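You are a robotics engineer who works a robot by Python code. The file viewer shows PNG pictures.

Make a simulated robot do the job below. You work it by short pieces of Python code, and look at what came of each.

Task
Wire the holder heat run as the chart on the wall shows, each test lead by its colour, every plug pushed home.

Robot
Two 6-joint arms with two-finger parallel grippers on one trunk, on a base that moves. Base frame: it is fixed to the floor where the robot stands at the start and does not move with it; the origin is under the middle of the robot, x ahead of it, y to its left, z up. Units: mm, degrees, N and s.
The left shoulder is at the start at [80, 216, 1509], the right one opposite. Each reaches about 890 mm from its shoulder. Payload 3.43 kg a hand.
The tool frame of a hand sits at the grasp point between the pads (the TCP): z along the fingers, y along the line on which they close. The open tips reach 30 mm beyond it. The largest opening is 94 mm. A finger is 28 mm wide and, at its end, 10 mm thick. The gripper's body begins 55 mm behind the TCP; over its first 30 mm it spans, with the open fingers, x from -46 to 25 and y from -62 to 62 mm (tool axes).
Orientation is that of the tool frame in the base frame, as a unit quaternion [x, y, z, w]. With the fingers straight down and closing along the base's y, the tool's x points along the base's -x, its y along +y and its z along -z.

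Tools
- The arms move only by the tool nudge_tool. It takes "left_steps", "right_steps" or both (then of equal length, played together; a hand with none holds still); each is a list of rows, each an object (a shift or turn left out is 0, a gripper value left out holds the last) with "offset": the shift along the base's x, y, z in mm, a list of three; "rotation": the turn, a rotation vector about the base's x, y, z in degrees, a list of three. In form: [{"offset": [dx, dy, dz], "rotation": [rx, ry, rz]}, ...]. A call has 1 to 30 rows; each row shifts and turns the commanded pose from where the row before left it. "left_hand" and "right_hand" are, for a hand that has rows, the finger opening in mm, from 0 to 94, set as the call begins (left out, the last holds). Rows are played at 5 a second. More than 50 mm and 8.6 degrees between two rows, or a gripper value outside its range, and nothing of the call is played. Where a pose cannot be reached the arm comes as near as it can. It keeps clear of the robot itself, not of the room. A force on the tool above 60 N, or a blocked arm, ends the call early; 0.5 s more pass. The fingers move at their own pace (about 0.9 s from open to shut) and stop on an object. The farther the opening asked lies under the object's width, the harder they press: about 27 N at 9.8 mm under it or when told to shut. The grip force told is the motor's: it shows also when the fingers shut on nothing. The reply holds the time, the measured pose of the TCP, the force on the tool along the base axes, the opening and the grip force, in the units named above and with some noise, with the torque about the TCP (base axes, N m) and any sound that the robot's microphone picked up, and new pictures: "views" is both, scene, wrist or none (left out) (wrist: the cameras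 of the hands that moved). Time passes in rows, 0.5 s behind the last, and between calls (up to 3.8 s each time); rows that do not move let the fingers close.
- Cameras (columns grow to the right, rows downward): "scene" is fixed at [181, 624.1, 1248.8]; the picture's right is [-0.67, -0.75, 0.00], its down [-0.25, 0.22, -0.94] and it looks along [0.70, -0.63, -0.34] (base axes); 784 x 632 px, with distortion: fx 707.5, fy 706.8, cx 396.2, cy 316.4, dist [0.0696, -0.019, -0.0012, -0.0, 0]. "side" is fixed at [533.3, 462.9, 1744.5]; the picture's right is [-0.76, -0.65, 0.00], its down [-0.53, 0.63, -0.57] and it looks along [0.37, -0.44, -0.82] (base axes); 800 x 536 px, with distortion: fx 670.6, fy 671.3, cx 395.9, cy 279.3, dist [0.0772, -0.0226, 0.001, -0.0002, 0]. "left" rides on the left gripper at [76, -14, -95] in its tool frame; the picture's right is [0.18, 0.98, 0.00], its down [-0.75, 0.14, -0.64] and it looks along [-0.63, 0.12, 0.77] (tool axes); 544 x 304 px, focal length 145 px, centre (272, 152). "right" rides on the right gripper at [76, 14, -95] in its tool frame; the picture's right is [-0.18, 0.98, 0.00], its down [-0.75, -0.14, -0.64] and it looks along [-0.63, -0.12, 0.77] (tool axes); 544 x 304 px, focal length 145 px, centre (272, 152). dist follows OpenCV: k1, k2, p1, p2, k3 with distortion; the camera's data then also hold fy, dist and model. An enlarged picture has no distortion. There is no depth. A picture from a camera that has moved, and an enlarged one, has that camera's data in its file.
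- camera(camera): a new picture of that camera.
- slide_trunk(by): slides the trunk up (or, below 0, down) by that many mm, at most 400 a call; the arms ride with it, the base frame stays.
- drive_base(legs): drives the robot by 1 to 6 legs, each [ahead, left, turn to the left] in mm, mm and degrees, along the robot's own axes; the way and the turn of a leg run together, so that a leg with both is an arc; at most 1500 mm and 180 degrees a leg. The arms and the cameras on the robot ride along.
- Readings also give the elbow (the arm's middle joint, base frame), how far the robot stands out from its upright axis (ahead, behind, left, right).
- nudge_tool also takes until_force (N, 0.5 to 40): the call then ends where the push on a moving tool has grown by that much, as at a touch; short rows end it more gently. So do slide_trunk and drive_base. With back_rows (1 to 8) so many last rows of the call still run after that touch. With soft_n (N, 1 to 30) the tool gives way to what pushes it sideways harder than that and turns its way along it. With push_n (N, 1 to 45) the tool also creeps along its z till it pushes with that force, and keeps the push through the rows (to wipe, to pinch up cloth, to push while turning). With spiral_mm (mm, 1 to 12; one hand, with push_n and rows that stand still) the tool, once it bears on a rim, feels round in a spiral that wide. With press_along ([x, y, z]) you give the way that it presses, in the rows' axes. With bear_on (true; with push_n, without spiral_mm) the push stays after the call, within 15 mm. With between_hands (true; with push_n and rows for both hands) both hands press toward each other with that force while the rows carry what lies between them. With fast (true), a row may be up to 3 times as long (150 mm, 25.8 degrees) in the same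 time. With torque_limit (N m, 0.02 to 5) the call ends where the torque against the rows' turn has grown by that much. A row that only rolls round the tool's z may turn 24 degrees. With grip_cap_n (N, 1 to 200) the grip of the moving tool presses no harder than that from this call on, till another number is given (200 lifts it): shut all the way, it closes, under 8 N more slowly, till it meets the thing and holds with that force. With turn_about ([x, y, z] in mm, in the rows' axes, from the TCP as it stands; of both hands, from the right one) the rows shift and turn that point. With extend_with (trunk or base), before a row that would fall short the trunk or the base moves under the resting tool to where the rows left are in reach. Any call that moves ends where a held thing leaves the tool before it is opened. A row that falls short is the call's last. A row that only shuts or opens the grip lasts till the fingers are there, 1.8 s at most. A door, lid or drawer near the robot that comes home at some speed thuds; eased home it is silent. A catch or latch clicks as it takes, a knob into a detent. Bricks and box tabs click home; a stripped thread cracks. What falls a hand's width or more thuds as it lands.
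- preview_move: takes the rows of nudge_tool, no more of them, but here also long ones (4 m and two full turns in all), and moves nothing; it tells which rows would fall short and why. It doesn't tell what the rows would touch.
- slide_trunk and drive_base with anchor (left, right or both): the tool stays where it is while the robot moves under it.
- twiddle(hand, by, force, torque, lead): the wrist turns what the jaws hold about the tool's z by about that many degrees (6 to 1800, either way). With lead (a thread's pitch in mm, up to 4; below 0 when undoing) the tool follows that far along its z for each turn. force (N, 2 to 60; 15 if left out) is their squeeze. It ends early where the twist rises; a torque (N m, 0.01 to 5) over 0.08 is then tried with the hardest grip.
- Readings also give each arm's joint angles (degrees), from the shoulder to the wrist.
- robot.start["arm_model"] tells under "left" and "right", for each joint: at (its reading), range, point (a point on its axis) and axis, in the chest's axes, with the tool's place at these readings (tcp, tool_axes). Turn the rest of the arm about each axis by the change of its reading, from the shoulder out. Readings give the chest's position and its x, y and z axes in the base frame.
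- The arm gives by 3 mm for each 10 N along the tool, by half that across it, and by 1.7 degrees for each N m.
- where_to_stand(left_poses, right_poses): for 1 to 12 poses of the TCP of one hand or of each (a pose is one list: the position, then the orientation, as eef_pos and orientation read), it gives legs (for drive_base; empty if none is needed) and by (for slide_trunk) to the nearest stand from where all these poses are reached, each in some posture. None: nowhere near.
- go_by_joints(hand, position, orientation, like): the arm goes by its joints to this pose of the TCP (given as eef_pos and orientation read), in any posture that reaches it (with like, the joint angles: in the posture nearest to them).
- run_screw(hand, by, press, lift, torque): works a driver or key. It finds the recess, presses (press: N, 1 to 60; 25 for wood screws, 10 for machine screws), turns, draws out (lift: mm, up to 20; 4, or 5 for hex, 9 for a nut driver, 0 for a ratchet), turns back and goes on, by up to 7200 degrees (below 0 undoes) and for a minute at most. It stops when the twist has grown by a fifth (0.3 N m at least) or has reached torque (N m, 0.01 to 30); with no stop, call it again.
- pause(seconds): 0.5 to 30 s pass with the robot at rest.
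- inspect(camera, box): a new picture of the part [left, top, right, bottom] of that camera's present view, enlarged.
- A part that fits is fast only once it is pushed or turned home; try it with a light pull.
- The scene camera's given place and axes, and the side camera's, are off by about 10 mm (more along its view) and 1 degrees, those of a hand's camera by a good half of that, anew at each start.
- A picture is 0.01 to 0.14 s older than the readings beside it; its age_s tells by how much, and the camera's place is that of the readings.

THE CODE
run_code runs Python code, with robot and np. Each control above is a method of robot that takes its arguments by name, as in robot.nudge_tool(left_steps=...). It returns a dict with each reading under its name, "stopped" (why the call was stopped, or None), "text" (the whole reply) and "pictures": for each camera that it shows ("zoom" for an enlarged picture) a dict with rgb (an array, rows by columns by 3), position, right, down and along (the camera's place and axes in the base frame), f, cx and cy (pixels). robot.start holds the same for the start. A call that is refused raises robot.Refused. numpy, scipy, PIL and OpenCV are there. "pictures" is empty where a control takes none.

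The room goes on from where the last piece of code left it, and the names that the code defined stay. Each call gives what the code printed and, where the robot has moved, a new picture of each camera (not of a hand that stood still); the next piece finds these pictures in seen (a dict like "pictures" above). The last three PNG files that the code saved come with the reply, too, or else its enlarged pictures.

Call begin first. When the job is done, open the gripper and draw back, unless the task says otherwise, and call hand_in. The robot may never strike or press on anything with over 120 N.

Request:
begin()

```text
The code runs in /workdir/runs/start0.
time: 0.0
left_eef_pos: [564.5, 295.8, 1088.6]
left_orientation: [0.0, 1.0, 0.0, 0.0]
left_force: [-0.6, -0.3, 0.7]
left_wrist_torque: [-0.02, 0.0, 0.02]
left_opening: 94.0
left_grip_force: 0.2
left_joint angles: [9.6, 25.1, 0.0, 89.5, 0.0, -114.6, -9.6]
left_elbow: [261.8, 246.7, 1197.9]
right_eef_pos: [485.8, -531.9, 1048.8]
right_orientation: [0.0, 1.0, 0.001, 0.0]
right_force: [0.0, -0.5, 0.1]
right_wrist_torque: [-0.01, 0.0, 0.04]
right_opening: 94.1
right_grip_force: 0.0
right_joint angles: [38.0, 27.2, 0.0, 78.8, 0.0, -105.9, -38.0]
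right_elbow: [233.5, -339.0, 1204.4]
trunk travel left (down, up): [-840.0, 0.0]
robot x, y, heading: [2.9, -0.1, -0.2]
stands out: [611.0, 332.0, 360.0, 594.0]
chest position: [-0.2, -0.7, 1508.6]
chest axes: [[1.0, 0.0, -0.0003], [0.0, 1.0, 0.0001], [0.0003, -0.0001, 1.0]]
at 0 s; pictures: scene, right, left, side
```

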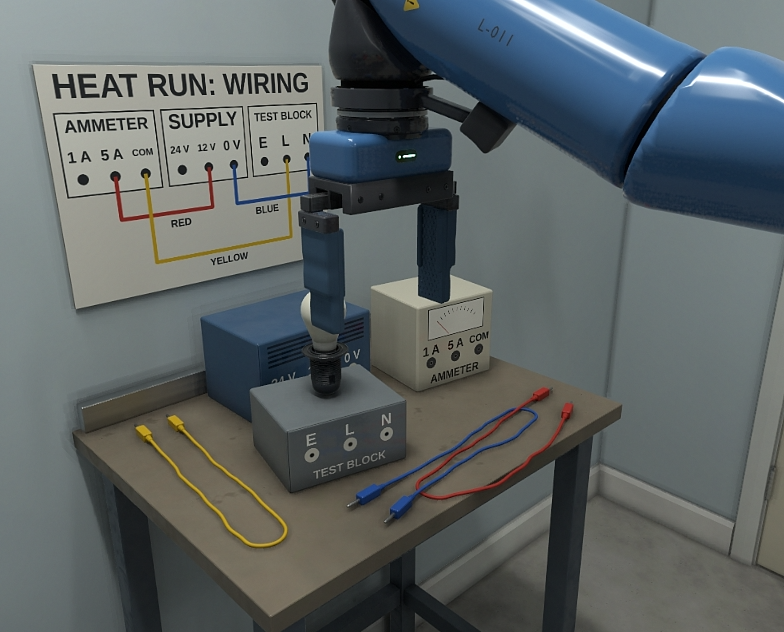

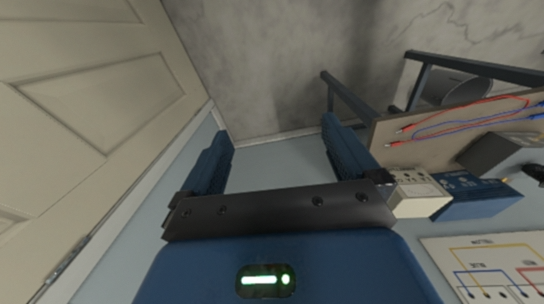

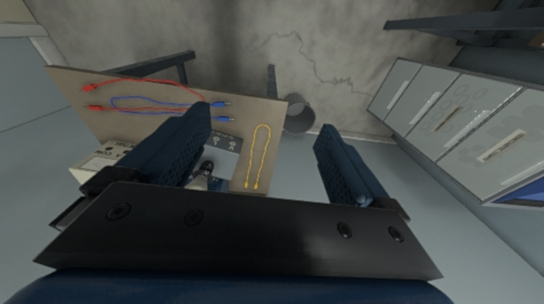

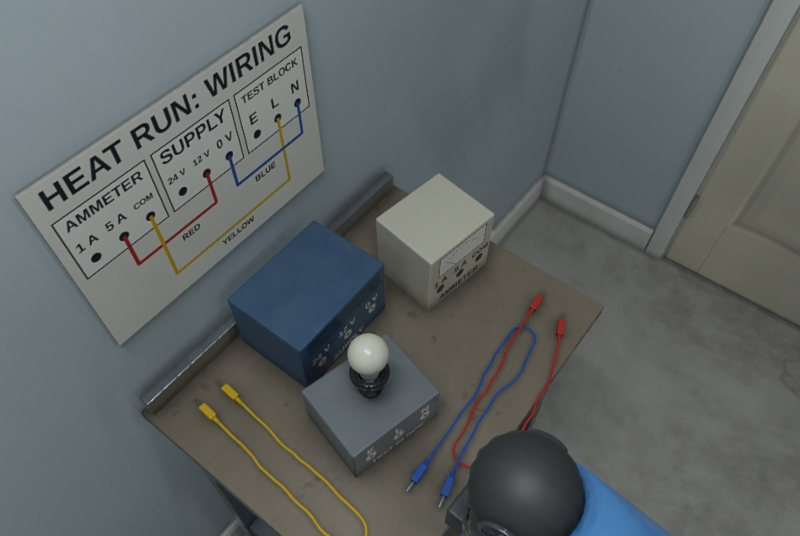

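```python
import json
print({k:(v if k!='pictures' else None) for k,v in robot.start.items() if k!='text'})
for k,v in robot.start['pictures'].items():
    print(k,{a:b for a,b in v.items() if a!='rgb'})
from PIL import Image
r=robot.inspect(camera='side',box=[0,0,360,360]); Image.fromarray(r['pictures']['zoom']['rgb']).save('a.png'); print(r['text'])
r=robot.inspect(camera='scene',box=[230,260,520,500]); Image.fromarray(r['pictures']['zoom']['rgb']).save('b.png')
r=robot.inspect(camera='scene',box=[330,360,620,560]); Image.fromarray(r['pictures']['zoom']['rgb']).save('c.png')
print({a:b for a,b in r['pictures']['zoom'].items() if a!='rgb'})
```

```text
{'stopped': None, 'time': 0.0, 'left_eef_pos': [564.5, 295.8, 1088.6], 'left_orientation': [0.0, 1.0, 0.0, 0.0], 'left_force': [-0.6, -0.3, 0.7], 'left_wrist_torque': [-0.02, 0.0, 0.02], 'left_opening': 94.0, 'left_grip_force': 0.2, 'left_joint angles': [9.6, 25.1, 0.0, 89.5, 0.0, -114.6, -9.6], 'left_elbow': [261.8, 246.7, 1197.9], 'right_eef_pos': [485.8, -531.9, 1048.8], 'right_orientation': [0.0, 1.0, 0.001, 0.0], 'right_force': [0.0, -0.5, 0.1], 'right_wrist_torque': [-0.01, 0.0, 0.04], 'right_opening': 94.1, 'right_grip_force': 0.0, 'right_joint angles': [38.0, 27.2, 0.0, 78.8, 0.0, -105.9, -38.0], 'right_elbow': [233.5, -339.0, 1204.4], 'trunk travel left (down, up)': [-840.0, 0.0], 'robot x, y, heading': [2.9, -0.1, -0.2], 'stands out': [611.0, 332.0, 360.0, 594.0], 'chest position': [-0.2, -0.7, 1508.6], 'chest axes': [[1.0, 0.0, -0.0003], [0.0, 1.0, 0.0001], [0.0003, -0.0001, 1.0]], 'pictures': None, 'arm_model': {'left': {'at': [9.6, 25.05, 0.0, 89.54, 0.0, -114.58, -9.6], 'range': [[-107.0, 107.0], [-66.0, 124.0], [0.0, 0.0], [2.0, 147.0], [-164.0, 164.0], [-115.0, 115.0], [-172.0, 172.0]], 'point': [[79.6, 215.7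, 102.1], [79.6, 215.7, 0.2], [125.0, 223.4, -98.3], [264.1, 246.9, -312.4], [370.4, 264.9, -303.8], [563.9, 297.6, -213.9], [564.0, 297.6, -283.9]], 'axis': [[-0.0003, 0.0001, 1.0], [0.1668, -0.986, 0.0001], [0.0, 0.0, 0.0], [0.1668, -0.986, 0.0001], [-0.8965, -0.1517, -0.4163], [0.1668, -0.986, 0.0], [-0.0004, 0.0, 1.0]], 'slides': [False, False, False, False, False, False, False], 'tcp': [564.0, 297.6, -418.9], 'tool_axes': [[-1.0, 0.0, -0.0004], [0.0, 1.0, 0.0], [0.0004, 0.0, -1.0]]}, 'right': {'at': [37.97, 27.16, 0.0, 78.77, -0.01, -105.93, -37.97], 'range': [[-107.0, 107.0], [-66.0, 124.0], [0.0, 0.0], [2.0, 147.0], [-164.0, 164.0], [-115.0, 115.0], [-172.0, 172.0]], 'point': [[79.6, -215.5, 102.1], [79.6, -215.6, 0.2], [118.8, -246.1, -96.5], [236.1, -337.6, -305.3], [321.1, -404.0, -313.0], [484.8, -531.7, -253.7], [484.8, -531.7, -323.7]], 'axis': [[0.0003, -0.0001, -1.0], [-0.6153, -0.7883, -0.0001], [0.0, 0.0, 0.0], [-0.6153, -0.7883, -0.0001], [0.758, -0.5916, 0.2747], [-0.6153, -0.7883, 0.0], [0.0002, -0.0002, -1.0]], 'slides': [False, False, False, False, False, False, False], 'tcp': [484.8, -531.8, -458.7], 'tool_axes': [[-1.0, 0.0, -0.0002], [0.0, 1.0, -0.0002], [0.0002, -0.0002, -1.0]]}}}
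scene {'position': array([ 181. ,  624.1, 1248.8]), 'right': array([-0.665 , -0.7468,  0.    ]), 'down': array([-0.2517,  0.2241, -0.9415]), 'along': array([ 0.7031, -0.6261, -0.337 ]), 'f': 707.5, 'cx': 396.2, 'cy': 316.4, 'fy': 706.8, 'dist': array([ 0.0696, -0.019 , -0.0012, -0.    ,  0.    ]), 'model': 'radial', 'age_s': 0.055}
right {'position': array([ 408.7, -517.7, 1145.5]), 'right': array([ 0.1843,  0.9829, -0.0016]), 'down': array([ 0.7539, -0.1402,  0.6419]), 'along': array([ 0.6306, -0.1196, -0.7668]), 'f': 145.2, 'cx': 272.0, 'cy': 152.0, 'age_s': 0.031}
left {'position': array([ 487.5,  284.4, 1183.9]), 'right': array([-0.1857,  0.9826,  0.    ]), 'down': array([0.7542, 0.1425, 0.641 ]), 'along': array([ 0.6299,  0.1191, -0.7675]), 'f': 145.2, 'cx': 272.0, 'cy': 152.0, 'age_s': 0.019}
side {'position': array([ 533.3,  462.9, 1744.5]), 'right': array([-0.763 , -0.6464,  0.    ]), 'down': array([-0.5301,  0.6256, -0.5724]), 'along': array([ 0.37  , -0.4367, -0.82  ]), 'f': 670.6, 'cx': 395.9, 'cy': 279.3, 'fy': 671.3, 'dist': array([ 0.0772, -0.0226,  0.001 , -0.0002,  0.    ]), 'model': 'radial', 'age_s': 0.09}
1.51 times; it has an f, cx and cy of its own
{'position': array([ 181. ,  624.1, 1248.8]), 'right': array([-0.665 , -0.7468,  0.    ]), 'down': array([-0.2517,  0.2241, -0.9415]), 'along': array([ 0.7031, -0.6261, -0.337 ]), 'f': 1923.0, 'cx': 179.6, 'cy': -70.0, 'age_s': 0.055}
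at 0 s; pictures: a.png, b.png, c.png
```

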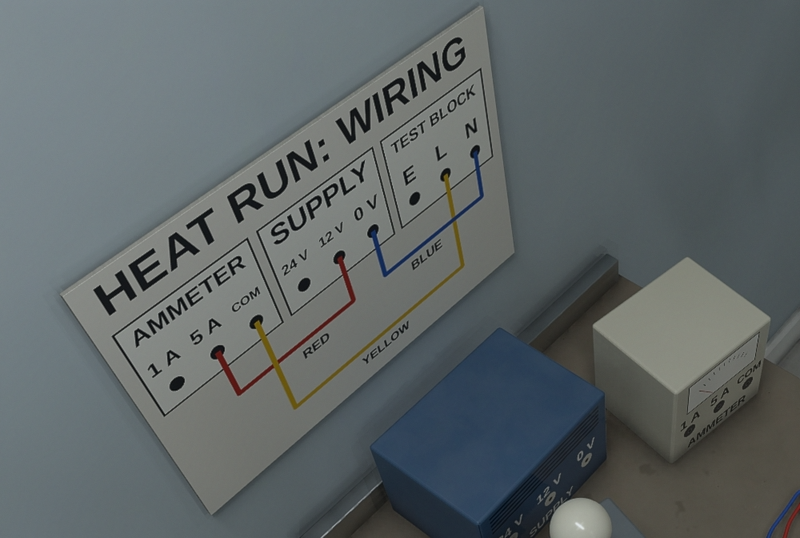

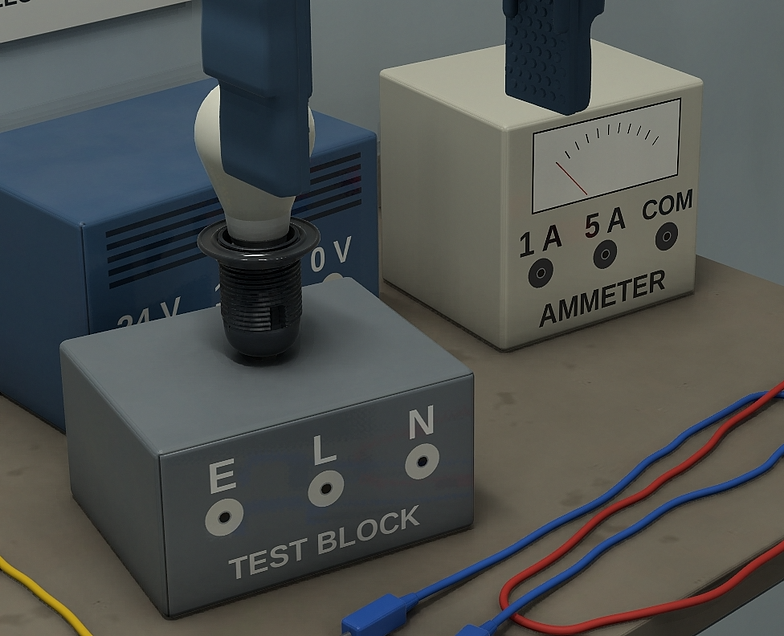

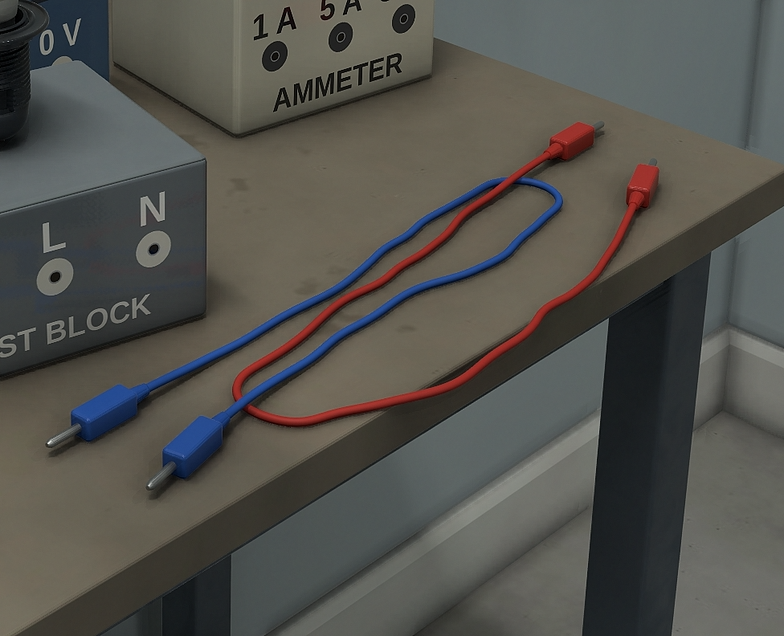

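```python
import cv2
from scipy.spatial.transform import Rotation as Rot
np.set_printoptions(precision=1,suppress=True,linewidth=160)
def ray(c,u,v):
    fx=c['f']; fy=c.get('fy',fx)
    if 'dist' in c and c['dist'] is not None:
        K=np.array([[fx,0,c['cx']],[0,fy,c['cy']],[0,0,1.]])
        x,y=cv2.undistortPoints(np.array([[[u,v]]],float),K,np.array(c['dist'],float))[0,0]
    else: x,y=(u-c['cx'])/fx,(v-c['cy'])/fy
    d=np.array(c['right'])*x+np.array(c['down'])*y+np.array(c['along'])
    return np.array(c['position'],float),d/np.linalg.norm(d)
def proj(c,P):
    P=np.array(P,float)-c['position']
    z=P@c['along']; x=P@c['right']/z; y=P@c['down']/z
    if 'dist' in c and c['dist'] is not None:
        k1,k2,p1,p2,k3=c['dist']; r2=x*x+y*y; f=1+k1*r2+k2*r2**2+k3*r2**3
        x,y=x*f+2*p1*x*y+p2*(r2+2*x*x), y*f+p1*(r2+2*y*y)+2*p2*x*y
    return np.array([c['f']*x+c['cx'],c.get('fy',c['f'])*y+c['cy']])
def tri(*rays):
    A=np.zeros((3,3));b=np.zeros(3)
    for o,d in rays:
        M=np.eye(3)-np.outer(d,d);A+=M;b+=M@o
    P=np.linalg.solve(A,b)
    return P,[round(float(np.linalg.norm(np.cross(P-o,d))),1) for o,d in rays]
def onz(c,u,v,z):
    o,d=ray(c,u,v); return o+d*(z-o[2])/d[2]
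S=robot.start['pictures']['scene'];D=robot.start['pictures']['side']
pts={'E':((311,455),(371,455)),'L':((350,444),(399,436)),'N':((386,434),(425,414)),
'1A':((431,362),(440,288)),'5A':((455,356),(460,273)),'COM':((479,349),(479,258)),
'tabFR':((622,405),(603,307)),'tabBL':((73,432),(142,410)),
'y1':((144,433),(207,411)),'y2':((176,423),(230,392)),'b1':((369,493),(420,472)),'b2':((402,506),(448,485)),'r1':((541,395),(536,303)),'r2':((568,410),(561,327)),
'tb_top_fl':((289,433),(355,458)),'tb_top_fr':((406,398),(439,392)),'tb_top_bl':((251,389),(304,389)),'tb_bot_fl':((292,492),(357,476)),
'am_top_fl':((417,308),(431,263)),'am_top_fr':((492,290),(494,213)),'am_top_bl':((371,286),(377,218)),'am_bot_fl':((417,391),(428,309)),
'su_top_fl':((260,346),(300,351)),'su_top_bl':((201,317),(229,299)),'su_top_fr':((369,311),(384,264)),'bulb':((323,313),(368,353))}
for k,(a,b) in pts.items(): print(k,*tri(ray(S,*a),ray(D,*b)))
r=robot.inspect(camera='side',box=[280,200,520,400]); Image.fromarray(r['pictures']['zoom']['rgb']).save('a.png')
r=robot.inspect(camera='side',box=[380,280,620,520]); Image.fromarray(r['pictures']['zoom']['rgb']).save('b.png')
r=robot.inspect(camera='scene',box=[110,390,330,570]); Image.fromarray(r['pictures']['zoom']['rgb']).save('c.png')
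```

```text
E [779.8 223.9 824. ] [1.6, 1.6]
L [766.9 177.6 825.9] [1.8, 1.8]
N [760.3 126.8 823.1] [1.5, 1.5]
1A [879.3 -63.5 824.8] [3.3, 3.3]
5A [ 873.1 -109.6  823.7] [2.9, 2.9]
COM [ 866.6 -155.8  824.6] [3.7, 3.7]
tabFR [ 662.  -239.5  776.4] [3.7, 3.7]
tabBL [1107.1  382.5  778.6] [2.5, 2.5]
y1 [1025.2  321.2  787.5] [3.6, 3.6]
y2 [1022.1  278.3  787.9] [3.4, 3.4]
b1 [719.2 187.8 787.4] [1.2, 1.2]
b2 [677.1 175.8 786.3] [1.6, 1.6]
r1 [ 751.8 -168.4  782.7] [2.9, 2.9]
r2 [ 693.7 -153.4  785.4] [2.8, 2.8]
tb_top_fl [783.5 249.9 860.5] [2.1, 2.1]
tb_top_fr [754.6 101.6 865.1] [3.2, 3.2]
tb_top_bl [907.6 223.3 861.9] [1.4, 1.4]
tb_bot_fl [785.5 249.  782.9] [2.1, 2.1]
am_top_fl [884.6 -39.2 915.2] [2.7, 2.7]
am_top_fr [ 868.9 -183.6  915.5] [3.3, 3.3]
am_top_bl [1005.3  -52.3  917.7] [3.4, 3.4]
am_bot_fl [884.6 -40.5 782.2] [3.0, 3.0]
su_top_fl [934.5 194.1 903.8] [4.1, 4.1]
su_top_bl [1075.6  202.   907.9] [2.8, 2.8]
su_top_fr [943.2   3.  905.1] [3.1, 3.1]
bulb [834.7 161.1 967.9] [1.7, 1.7]
at 0 s; pictures: a.png, b.png, c.png
```

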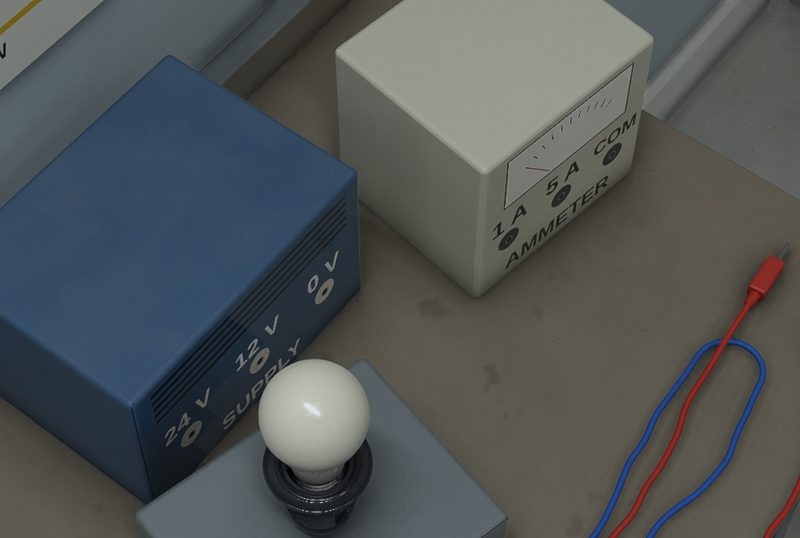

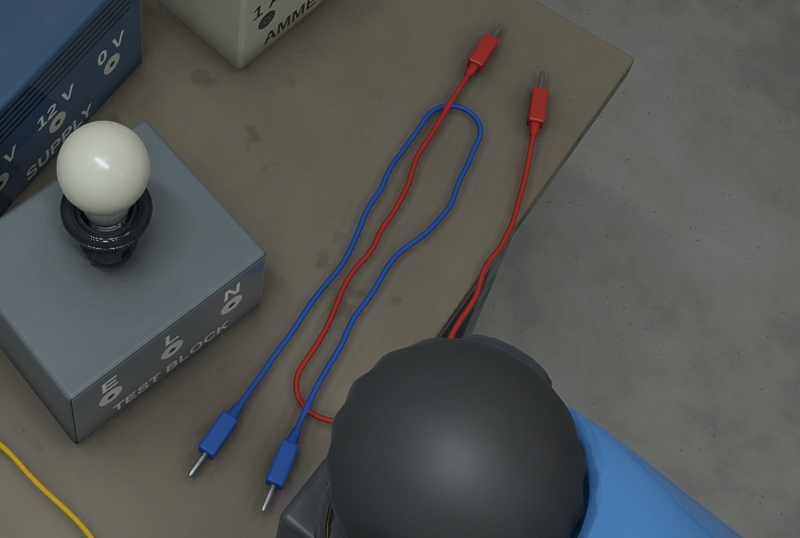

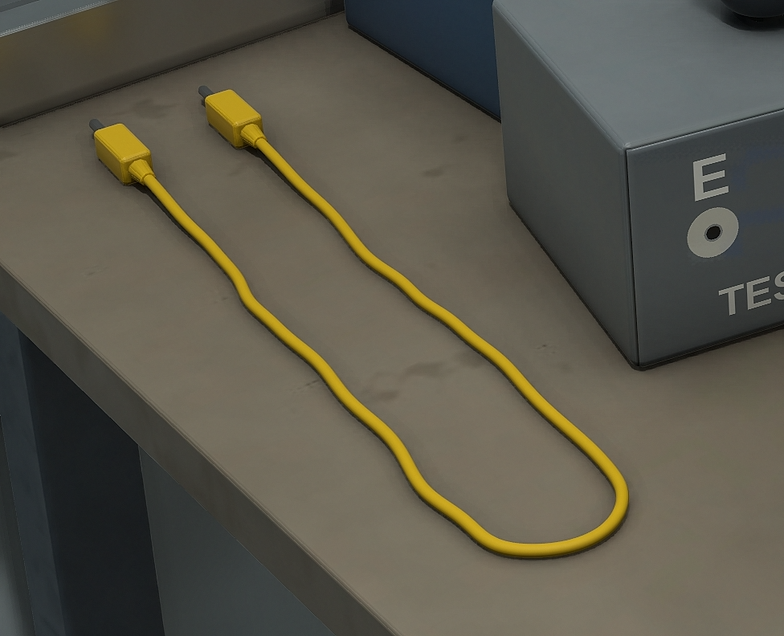

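```python
print('corner floor',onz(S,600,495,0),onz(D,543,200,0),'door',onz(S,755,570,0),onz(D,660,258,0))
print('table FL',onz(S,268,622,779),'FR',onz(S,622,405,779),'BL',onz(S,73,432,779), 'BR',onz(D,393,187,779))
L0=robot.start['pictures']['left']
for n,p in {'cab1':(367,110),'cab2':(437,165),'bin':(297,115),'leg':(272,95),'wall':(350,135)}.items(): print(n,onz(L0,*p,0))
def Rtool(yaw=0,pitch=0,roll=0):
    # yaw: heading of the 'ahead' direction; pitch: fingers tip toward ahead; roll: about the ahead axis
    R0=np.diag([-1.,1,-1])
    return Rot.from_euler('z',yaw,degrees=True).as_matrix()@Rot.from_euler('x',roll,degrees=True).as_matrix()@Rot.from_euler('y',-pitch,degrees=True).as_matrix()@R0
def Q(R): return [float(x) for x in Rot.from_matrix(R).as_quat()]
print(Rtool(0,20)[:,2]*100)
for poses in ([[1020,320,810]+Q(Rtool(0,15))],[[1020,320,810]+Q(Rtool(0,15)),[850,-155,850]+Q(Rtool(-7,15)),[750,178,850]+Q(Rtool(-10,15))],[[915,98,850]+Q(Rtool(0,15)),[720,188,810]+Q(Rtool(110,15))]):
    r=robot.where_to_stand(left_poses=poses); print(r['text'])
r=robot.inspect(camera='left',box=[30,0,350,200]); Image.fromarray(r['pictures']['zoom']['rgb']).save('a.png')
r=robot.inspect(camera='scene',box=[270,50,530,350]); Image.fromarray(r['pictures']['zoom']['rgb']).save('b.png')
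r=robot.inspect(camera='right',box=[300,0,544,230]); Image.fromarray(r['pictures']['zoom']['rgb']).save('c.png')
```

```text
corner floor [ 1162.2 -1082.9     0. ] [ 1149.2 -1047.2     0. ] door [  713.5 -1092.1     0. ] [  728.  -1077.7     0. ]
table FL [635.2 371.9 779. ] FR [ 657.9 -239.2  779. ] BL [1105.1  380.4  779. ] BR [1114.3 -214.1  779. ]
cab1 [ 848.1 1179.9    0. ]
cab2 [1298.4 2365.8    0. ]
bin [1003.5  604.9    0. ]
leg [875.3 357.8   0. ]
wall [1108.4 1170.     0. ]
[ 34.2   0.  -94. ]
legs: [[450.0, 75.0, 0.0]]
by: -200.0
legs: [[375.0, 0.0, 0.0], [0.0, 0.0, -15.0]]
by: -200.0
legs: [[300.0, -75.0, 0.0]]
by: -200.0
at 0 s; pictures: scene, side, a.png, b.png, c.png
```

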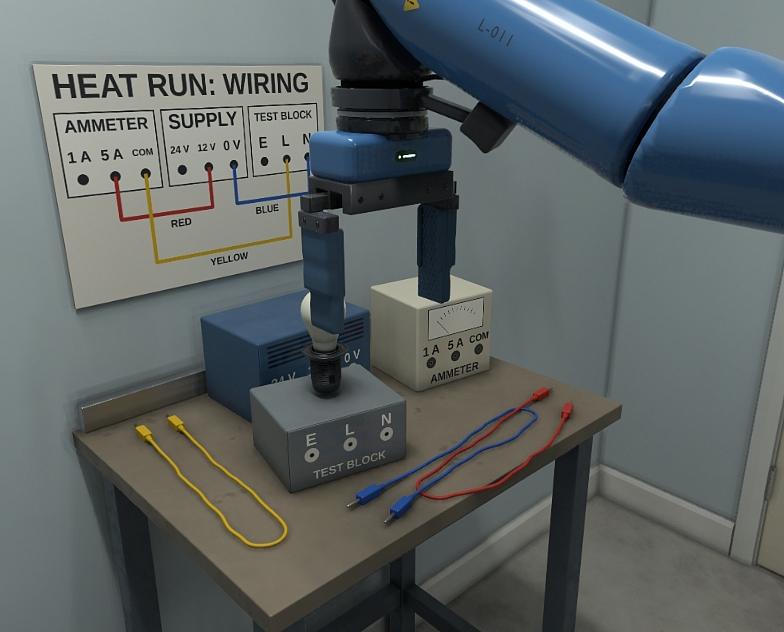

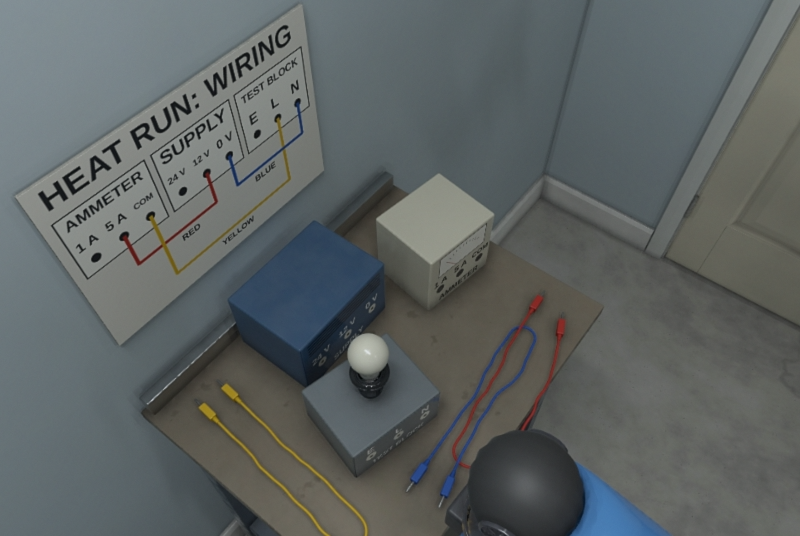

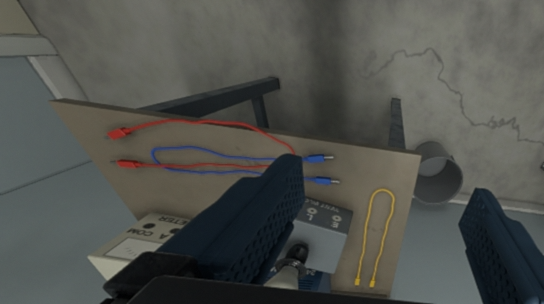

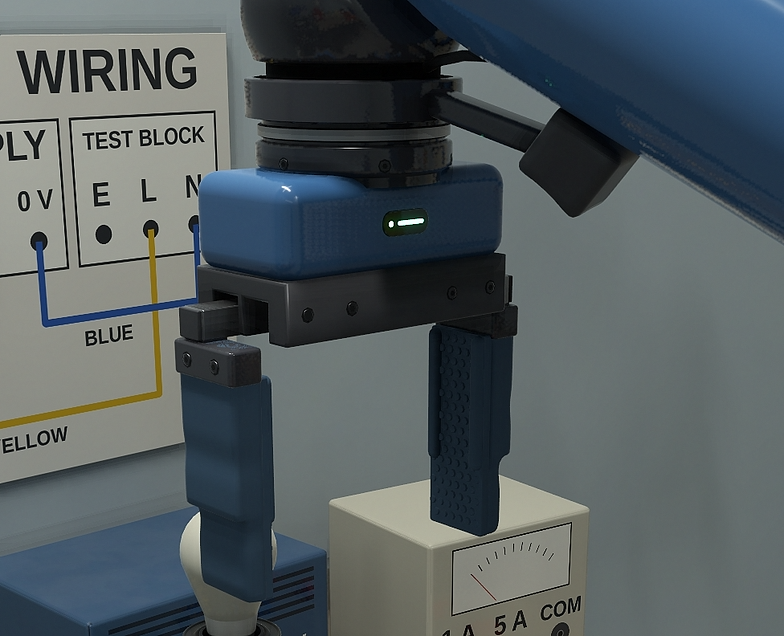

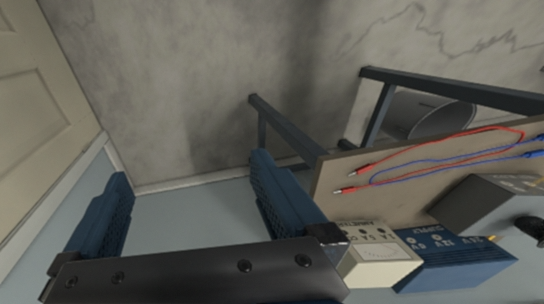

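```python
from scipy.optimize import least_squares
AM=robot.start['arm_model']
st=dict(robot.start)
def upd(r):
    global st
    for k,v in r.items():
        if k not in('pictures','text'): st[k]=v
    return r
def pose(h): return np.array(st[h+'_eef_pos'],float),Rot.from_quat(st[h+'_orientation']).as_matrix()
cmd={h:pose(h) for h in('left','right')}
def sync(h=None):
    for k in ([h] if h else ['left','right']): cmd[k]=pose(k)
def fk(h,q,links=False):
    m=AM[h];R=np.eye(3);t=np.zeros(3);P=[]
    for i in range(7):
        a=np.array(m['axis'][i]);p=np.array(m['point'][i]);P.append(R@p+t)
        if i==2: continue
        Ri=Rot.from_rotvec(a/np.linalg.norm(a)*np.radians(q[i]-m['at'][i])).as_matrix()
        t=R@(p-Ri@p)+t;R=R@Ri
    T=(R@np.array(m['tcp'])+t,R@np.array(m['tool_axes']).T)
    return (T,P) if links else T
def chest(): return np.array(st['chest position'],float),np.array(st['chest axes']).T
def ik(h,p,R,q0=None,ch=None):
    c,C=ch if ch is not None else chest()
    pl=C.T@(np.array(p)-c);Rl=C.T@R
    idx=[0,1,3,4,5,6];rg=np.array(AM[h]['range'])[idx]
    q0=np.array(st[h+'_joint angles'] if q0 is None else q0,float)
    def f(x):
        q=np.zeros(7);q[idx]=x;a,B=fk(h,q)
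        return np.r_[a-pl,200*Rot.from_matrix(B@Rl.T).as_rotvec()]
    s=least_squares(f,np.clip(q0[idx],rg[:,0]+.01,rg[:,1]-.01),bounds=(rg[:,0],rg[:,1]))
    q=np.zeros(7);q[idx]=s.x
    return q,float(np.linalg.norm(s.fun))
def rows(h,p,R,step=25,astep=5,start=None):
    p0,R0=start if start is not None else cmd[h]
    d=np.array(p,float)-p0;rv=Rot.from_matrix(R@R0.T).as_rotvec(degrees=True)
    n=int(max(1,np.ceil(np.linalg.norm(d)/step),np.ceil(np.linalg.norm(rv)/astep)))
    return [{'offset':[float(x) for x in d/n],'rotation':[float(x) for x in rv/n]} for _ in range(n)]
def show(h,r=None):
    p,R=pose(h)
    print(h,'t',st['time'],'p',p,'z',R[:,2]*100,'F',st[h+'_force'],'T',st[h+'_wrist_torque'],'open',st[h+'_opening'],'grip',st[h+'_grip_force'],'q',st[h+'_joint angles'],'STOP '+str(r['stopped']) if r and r['stopped'] else '')
    if r:
        ex=[l for l in r['text'].split('\n') if not l.startswith(('time','left_','right_','trunk tr','robot x','stands','chest'))]
        if ex: print('   ',ex)
def move(h,p=None,R=None,step=25,astep=5,hand=None,quiet=False,hold=0,**kw):
    p=cmd[h][0] if p is None else np.array(p,float);R=cmd[h][1] if R is None else R
    rs=rows(h,p,R,step,astep)+[{'offset':[0,0,0]}]*hold
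    for i in range(0,len(rs),30):
        a={h+'_steps':rs[i:i+30]}
        if hand is not None:a[h+'_hand']=hand
        r=upd(robot.nudge_tool(**a,**kw))
        if r['stopped']: break
    if r['stopped']: sync(h)
    else: cmd[h]=(p.copy(),R.copy())
    if not quiet or r['stopped']: show(h,r)
    return r
def zoom(cam,box,name=None):
    r=robot.inspect(camera=cam,box=[int(round(x)) for x in box]);c=r['pictures']['zoom']
    if name: Image.fromarray(c['rgb']).save(name)
    return c
def cam(c): return robot.camera(camera=c)['pictures'][c]
print(fk('left',st['left_joint angles'])[0]+chest()[0])
r=move('left',[580,200,1090],Rtool(90,0))
print(r['text'])
```

```text
[ 564.   296.9 1089.9]
left t 4.1 p [ 580.8  201.4 1091.6] z [   0.     0.3 -100. ] F [-0.6, 0.0, -0.4] T [0.02, -0.02, -0.02] open 94.0 grip 0.0 q [-1.6, 26.6, 0.0, 87.5, -0.2, -114.1, 91.6] 
    ["left joints allow a turn about the tool's z of: [260.0, -80.0]"]
time: 4.1
left_eef_pos: [580.8, 201.4, 1091.6]
left_orientation: [0.707, -0.707, -0.001, -0.001]
left_force: [-0.6, 0.0, -0.4]
left_wrist_torque: [0.02, -0.02, -0.02]
left_opening: 94.0
left_grip_force: 0.0
left_joint angles: [-1.6, 26.6, 0.0, 87.5, -0.2, -114.1, 91.6]
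left_elbow: [275.2, 207.4, 1203.8]
right_eef_pos: [486.0, -532.0, 1048.4]
right_orientation: [0.0, 1.0, 0.001, 0.0]
right_force: [0.2, -0.4, 0.5]
right_wrist_torque: [-0.02, -0.02, 0.02]
right_opening: 94.1
right_grip_force: 0.0
right_joint angles: [38.0, 27.2, 0.0, 78.6, 0.0, -105.9, -38.0]
right_elbow: [237.2, -338.6, 1204.7]
left joints allow a turn about the tool's z of: [260.0, -80.0]
trunk travel left (down, up): [-840.0, 0.0]
robot x, y, heading: [2.9, -0.1, -0.2]
stands out: [643.0, 332.0, 304.0, 594.0]
chest position: [-0.2, -0.8, 1508.6]
chest axes: [[1.0, 0.0, -0.0002], [0.0, 1.0, 0.0001], [0.0002, -0.0001, 1.0]]
at 4 s; pictures: scene, left, side
```

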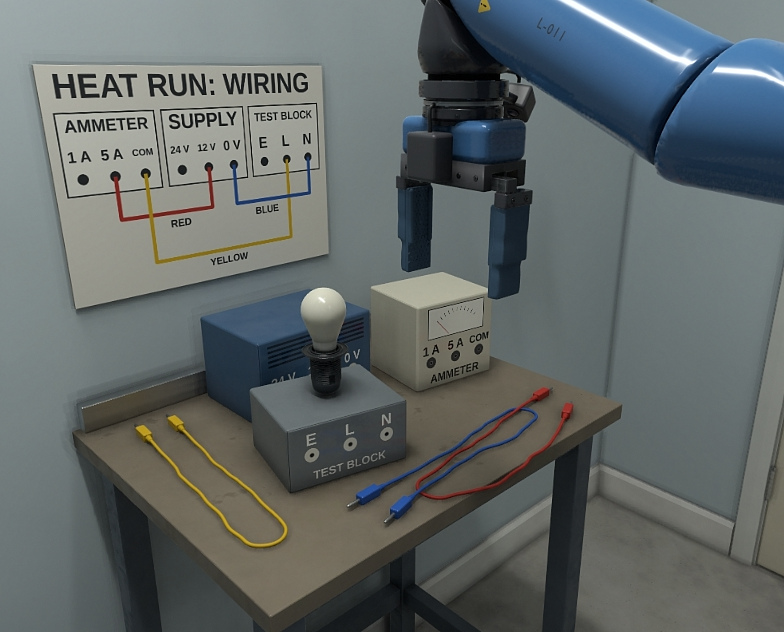

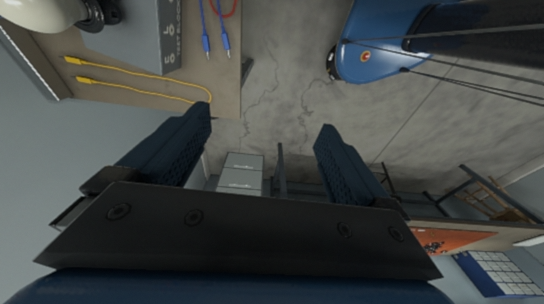

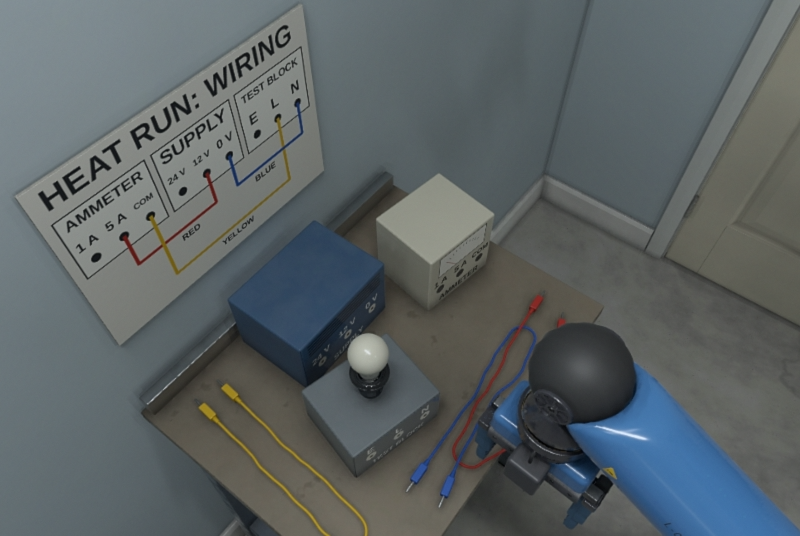

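```python
c=seen['left']
for z in (0,100,200,300): print(z,onz(c,327,68,z),onz(c,338,45,z),onz(c,354,0,z),onz(c,345,82,z))
print('leg',onz(c,252,60,0))
z1=zoom('left',[180,0,450,150],'a.png')
z2=zoom('scene',[370,60,570,310],'b.png')
p,R=pose('left')
im=z2['rgb'].copy()
def box(im,c,p,R,xs,ys,zs,col=(255,255,0)):
    import itertools
    V=list(itertools.product(xs,ys,zs))
    for a,b in itertools.combinations(V,2):
        if sum(x!=y for x,y in zip(a,b))==1:
            cv2.line(im,tuple(int(x) for x in proj(c,p+R@np.array(a))),tuple(int(x) for x in proj(c,p+R@np.array(b))),col,1)
box(im,z2,p,R,(-46,25),(-62,62),(-85,-55))
box(im,z2,p,R,(-14,14),(47,57),(0,30),(255,0,0));box(im,z2,p,R,(-14,14),(-57,-47),(0,30),(255,0,0))
Image.fromarray(im).save('c.png')
```

```text
0 [169.4 261.8   0. ] [154.8 123.5  -0. ] [163.  -84.5  -0. ] [ -4.4 324.2   0. ]
100 [205.2 250.5 100. ] [191.8 123.8 100. ] [199.3 -66.6 100. ] [ 46.  307.6 100. ]
200 [241.  239.1 200. ] [228.9 124.2 200. ] [235.7 -48.8 200. ] [ 96.5 291.  200. ]
300 [276.8 227.8 300. ] [265.9 124.5 300. ] [272.  -30.9 300. ] [146.9 274.4 300. ]
leg [703.4 312.5   0. ]
at 4 s; pictures: a.png, b.png, c.png
```

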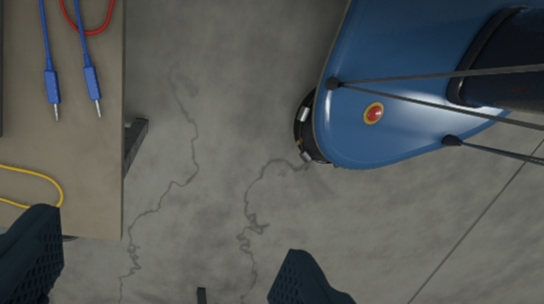

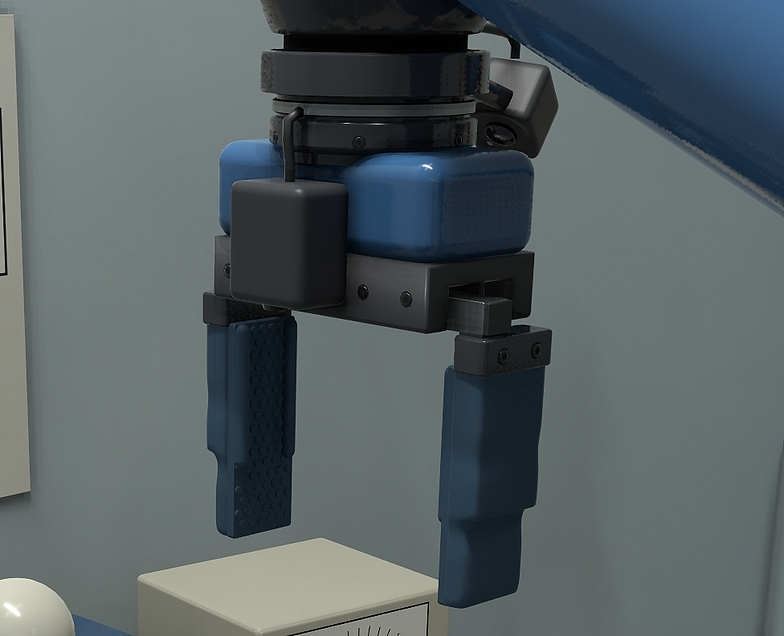

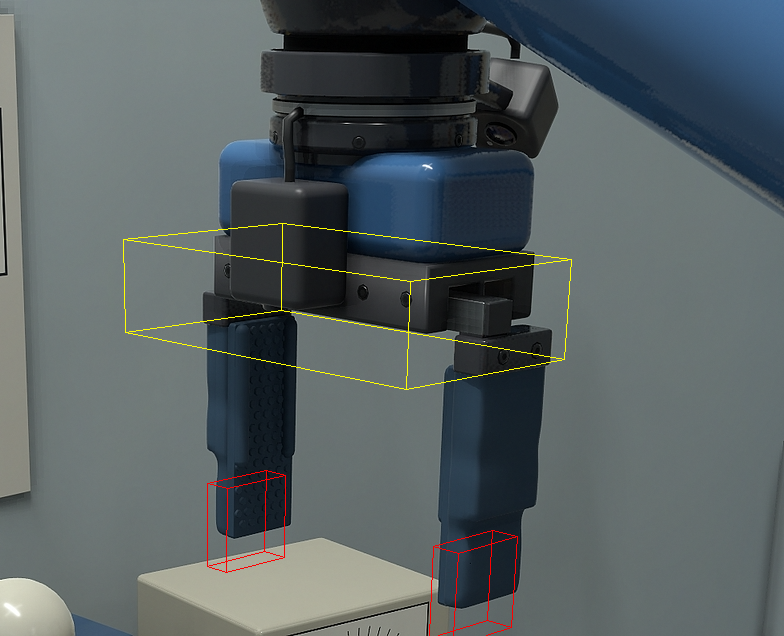

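```python
cal=[]  # (camera name, zoom picture, tool pose) for later calibration
cal.append(('scene',z2,pose('left')))
r=move('left',[540,200,1100],Rtool(0,10))
r=upd(robot.drive_base(legs=[[300,0,0]]));sync();print(r['text'])
r=upd(robot.slide_trunk(by=-150,anchor='left'));sync();print(r['text'])
```

```text
left t 8.4 p [ 540.7  201.7 1100.8] z [ 16.7   0.  -98.6] F [0.3, 0.0, 0.1] T [0.0, 0.03, -0.02] open 94.0 grip 0.0 q [-1.8, 15.9, 0.0, 105.2, -0.3, -111.5, 1.8] 
    ["left joints allow a turn about the tool's z of: [170.0, -170.0]"]
time: 11.9
left_eef_pos: [829.8, 198.1, 1100.2]
left_orientation: [0.002, 0.996, 0.0, 0.085]
left_force: [0.1, 0.6, -0.7]
left_wrist_torque: [-0.04, 0.0, 0.01]
left_opening: 94.0
left_grip_force: 0.0
left_joint angles: [-1.8, 16.0, 0.0, 105.1, -0.3, -111.5, 1.9]
left_elbow: [506.7, 210.2, 1170.9]
right_eef_pos: [771.2, -535.9, 1050.3]
right_orientation: [0.004, 1.0, 0.0, -0.001]
right_force: [-0.2, -0.1, 0.5]
right_wrist_torque: [-0.04, -0.03, -0.03]
right_opening: 94.1
right_grip_force: 0.1
right_joint angles: [38.0, 27.2, 0.0, 78.6, 0.0, -105.9, -38.0]
right_elbow: [523.0, -338.3, 1205.7]
trunk travel left (down, up): [-840.0, 0.0]
robot x, y, heading: [287.3, -4.0, -0.6]
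stands out: [575.0, 373.0, 306.0, 594.0]
chest position: [290.3, -0.9, 1508.2]
chest axes: [[1.0, -0.0063, 0.0008], [0.0063, 1.0, 0.0001], [-0.0008, -0.0001, 1.0]]
time: 13.0
left_eef_pos: [830.5, 197.9, 1100.5]
left_orientation: [0.002, 0.996, 0.0, 0.084]
left_force: [0.0, 0.2, 0.8]
left_wrist_torque: [0.03, -0.01, 0.02]
left_opening: 94.0
left_grip_force: 0.1
left_joint angles: [-1.8, 17.4, 0.0, 107.1, -0.4, -114.9, 1.9]
left_elbow: [517.0, 210.2, 1155.6]
left hand out of reach, approached as far as the arm can: row 1
right_eef_pos: [770.9, -535.0, 1027.4]
right_orientation: [0.004, 1.0, 0.0, -0.001]
right_force: [-0.1, 0.0, 0.3]
right_wrist_torque: [-0.03, 0.04, -0.01]
right_opening: 94.1
right_grip_force: 0.0
right_joint angles: [38.0, 27.1, 0.0, 78.4, 0.0, -105.5, -38.0]
right_elbow: [523.6, -340.5, 1185.1]
trunk travel left (down, up): [-818.0, 22.0]
robot x, y, heading: [287.5, -4.0, -0.6]
stands out: [576.0, 373.0, 306.0, 594.0]
chest position: [289.2, -1.6, 1489.5]
chest axes: [[1.0, -0.0063, 0.0], [0.0063, 1.0, 0.0], [0.0, 0.0, 1.0]]
at 13 s; pictures: scene, right, left, side
```

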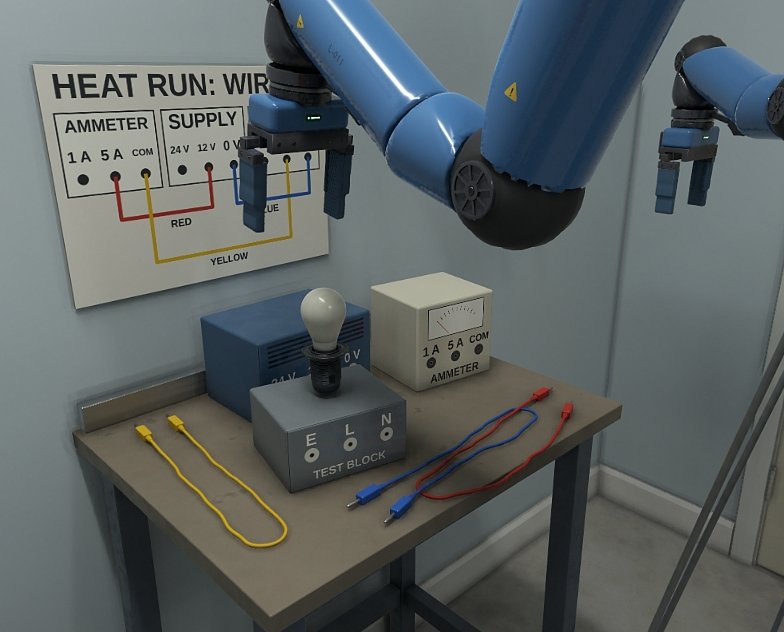

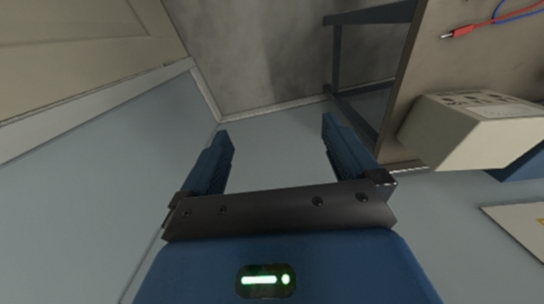

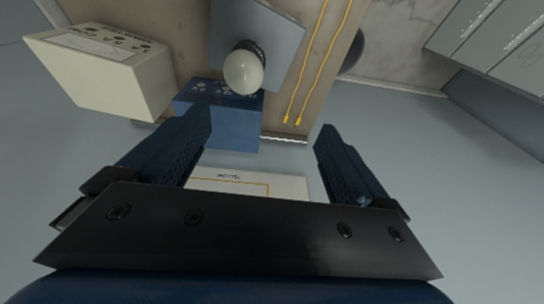

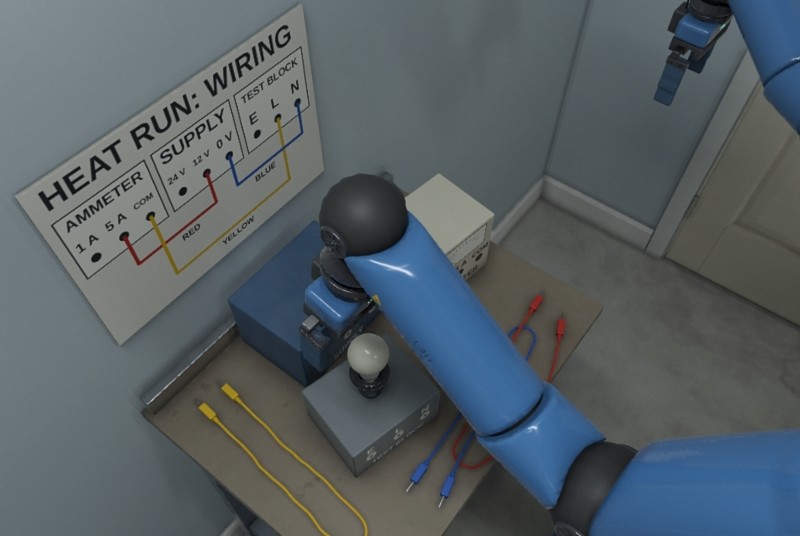

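```python
W={'E':[780,224,816],'L':[767,178,816],'N':[760,127,816],'1A':[879,-63,816],'5A':[873,-110,816],'COM':[867,-156,816],'24V':[936,158,816],'12V':[938,98,816],'0V':[941,38,816]}
W={k:np.array(v,float) for k,v in W.items()}
def mosaic(camn,box,k=4):
    # stitched undistorted enlargement, k times, of a hand camera
    full=cam(camn);w,h=544/k,304/k
    nx=int(np.ceil((box[2]-box[0])/w-1e-6));ny=int(np.ceil((box[3]-box[1])/h-1e-6))
    f=full['f']*k;Wd,Hd=int((box[2]-box[0])*k),int((box[3]-box[1])*k)
    out=np.zeros((Hd,Wd,3),np.uint8);cx=(272-box[0])*k;cy=(152-box[1])*k
    for i in range(nx):
        for j in range(ny):
            x0=min(box[0]+i*w,544-w);y0=min(box[1]+j*h,304-h)
            c=zoom(camn,[x0,y0,x0+w,y0+h]);s=f/c['f']
            M=np.array([[s,0,cx-s*c['cx']],[0,s,cy-s*c['cy']]])
            t=cv2.warpAffine(c['rgb'],M,(Wd,Hd),borderMode=cv2.BORDER_REPLICATE);m=cv2.warpAffine(np.ones(c['rgb'].shape[:2],np.uint8),M,(Wd,Hd),flags=cv2.INTER_NEAREST)
            out[m>0]=t[m>0]
    d={a:b for a,b in c.items() if a!='rgb'};d.update(rgb=out,f=f,cx=cx,cy=cy)
    return d
def save(c,n): Image.fromarray(c['rgb'] if isinstance(c,dict) else c).save(n)
views={}
def snap(name,h,box=(0,0,544,228),k=4):
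    upd(robot.pause(seconds=0.5));c=mosaic(h,box,k);c['tool']=pose(h);c['cam']=h;views[name]=c;return c
for p,R in [([830,30,1060],Rtool(0,5)),([800,30,960],Rtool(0,0))]: print(ik('left',p,R))
move('left',[830,30,1070],Rtool(0,8));move('left',[800,30,960],Rtool(0,0))
c=snap('v1','left');save(c,'a.png');print({a:b for a,b in c.items() if a!='rgb'})
```

```text
(array([ -22.2,   22.6,    0. ,   91.4,   -2. , -109.3,   21.8]), 3.7236480861175195e-13)
(array([-22.8,  18.1,   0. ,  80. ,   0. , -98.1,  23.1]), 8.996993966705857e-14)
left t 15.0 p [ 830.4   31.  1072.5] z [ 14.    0.4 -99. ] F [0.6, 0.2, 0.3] T [-0.02, -0.04, 0.01] open 94.0 grip 0.1 q [-22.9, 21.6, 0.0, 95.3, -3.5, -109.5, 21.8] 
    ["left joints allow a turn about the tool's z of: [190.0, -150.0]"]
left t 16.4 p [800.3  31.8 962.2] z [   0.2   -0.  -100. ] F [0.7, -0.9, 0.3] T [-0.02, 0.02, 0.01] open 94.0 grip 0.2 q [-22.7, 17.7, 0.0, 81.3, -0.1, -98.7, 22.9] 
    ["left joints allow a turn about the tool's z of: [190.0, -150.0]"]
{'position': array([ 722.6,   19.4, 1055. ]), 'right': array([-0.2,  1. , -0. ]), 'down': array([0.8, 0.1, 0.6]), 'along': array([ 0.6,  0.1, -0.8]), 'f': 580.8, 'cx': 1088, 'cy': 608, 'age_s': 0.02, 'tool': (array([800.4,  32.6, 961.2]), array([[-1.,  0.,  0.],
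       [ 0.,  1., -0.],
       [-0., -0., -1.]])), 'cam': 'left'}
at 17 s; pictures: scene, left, side
```

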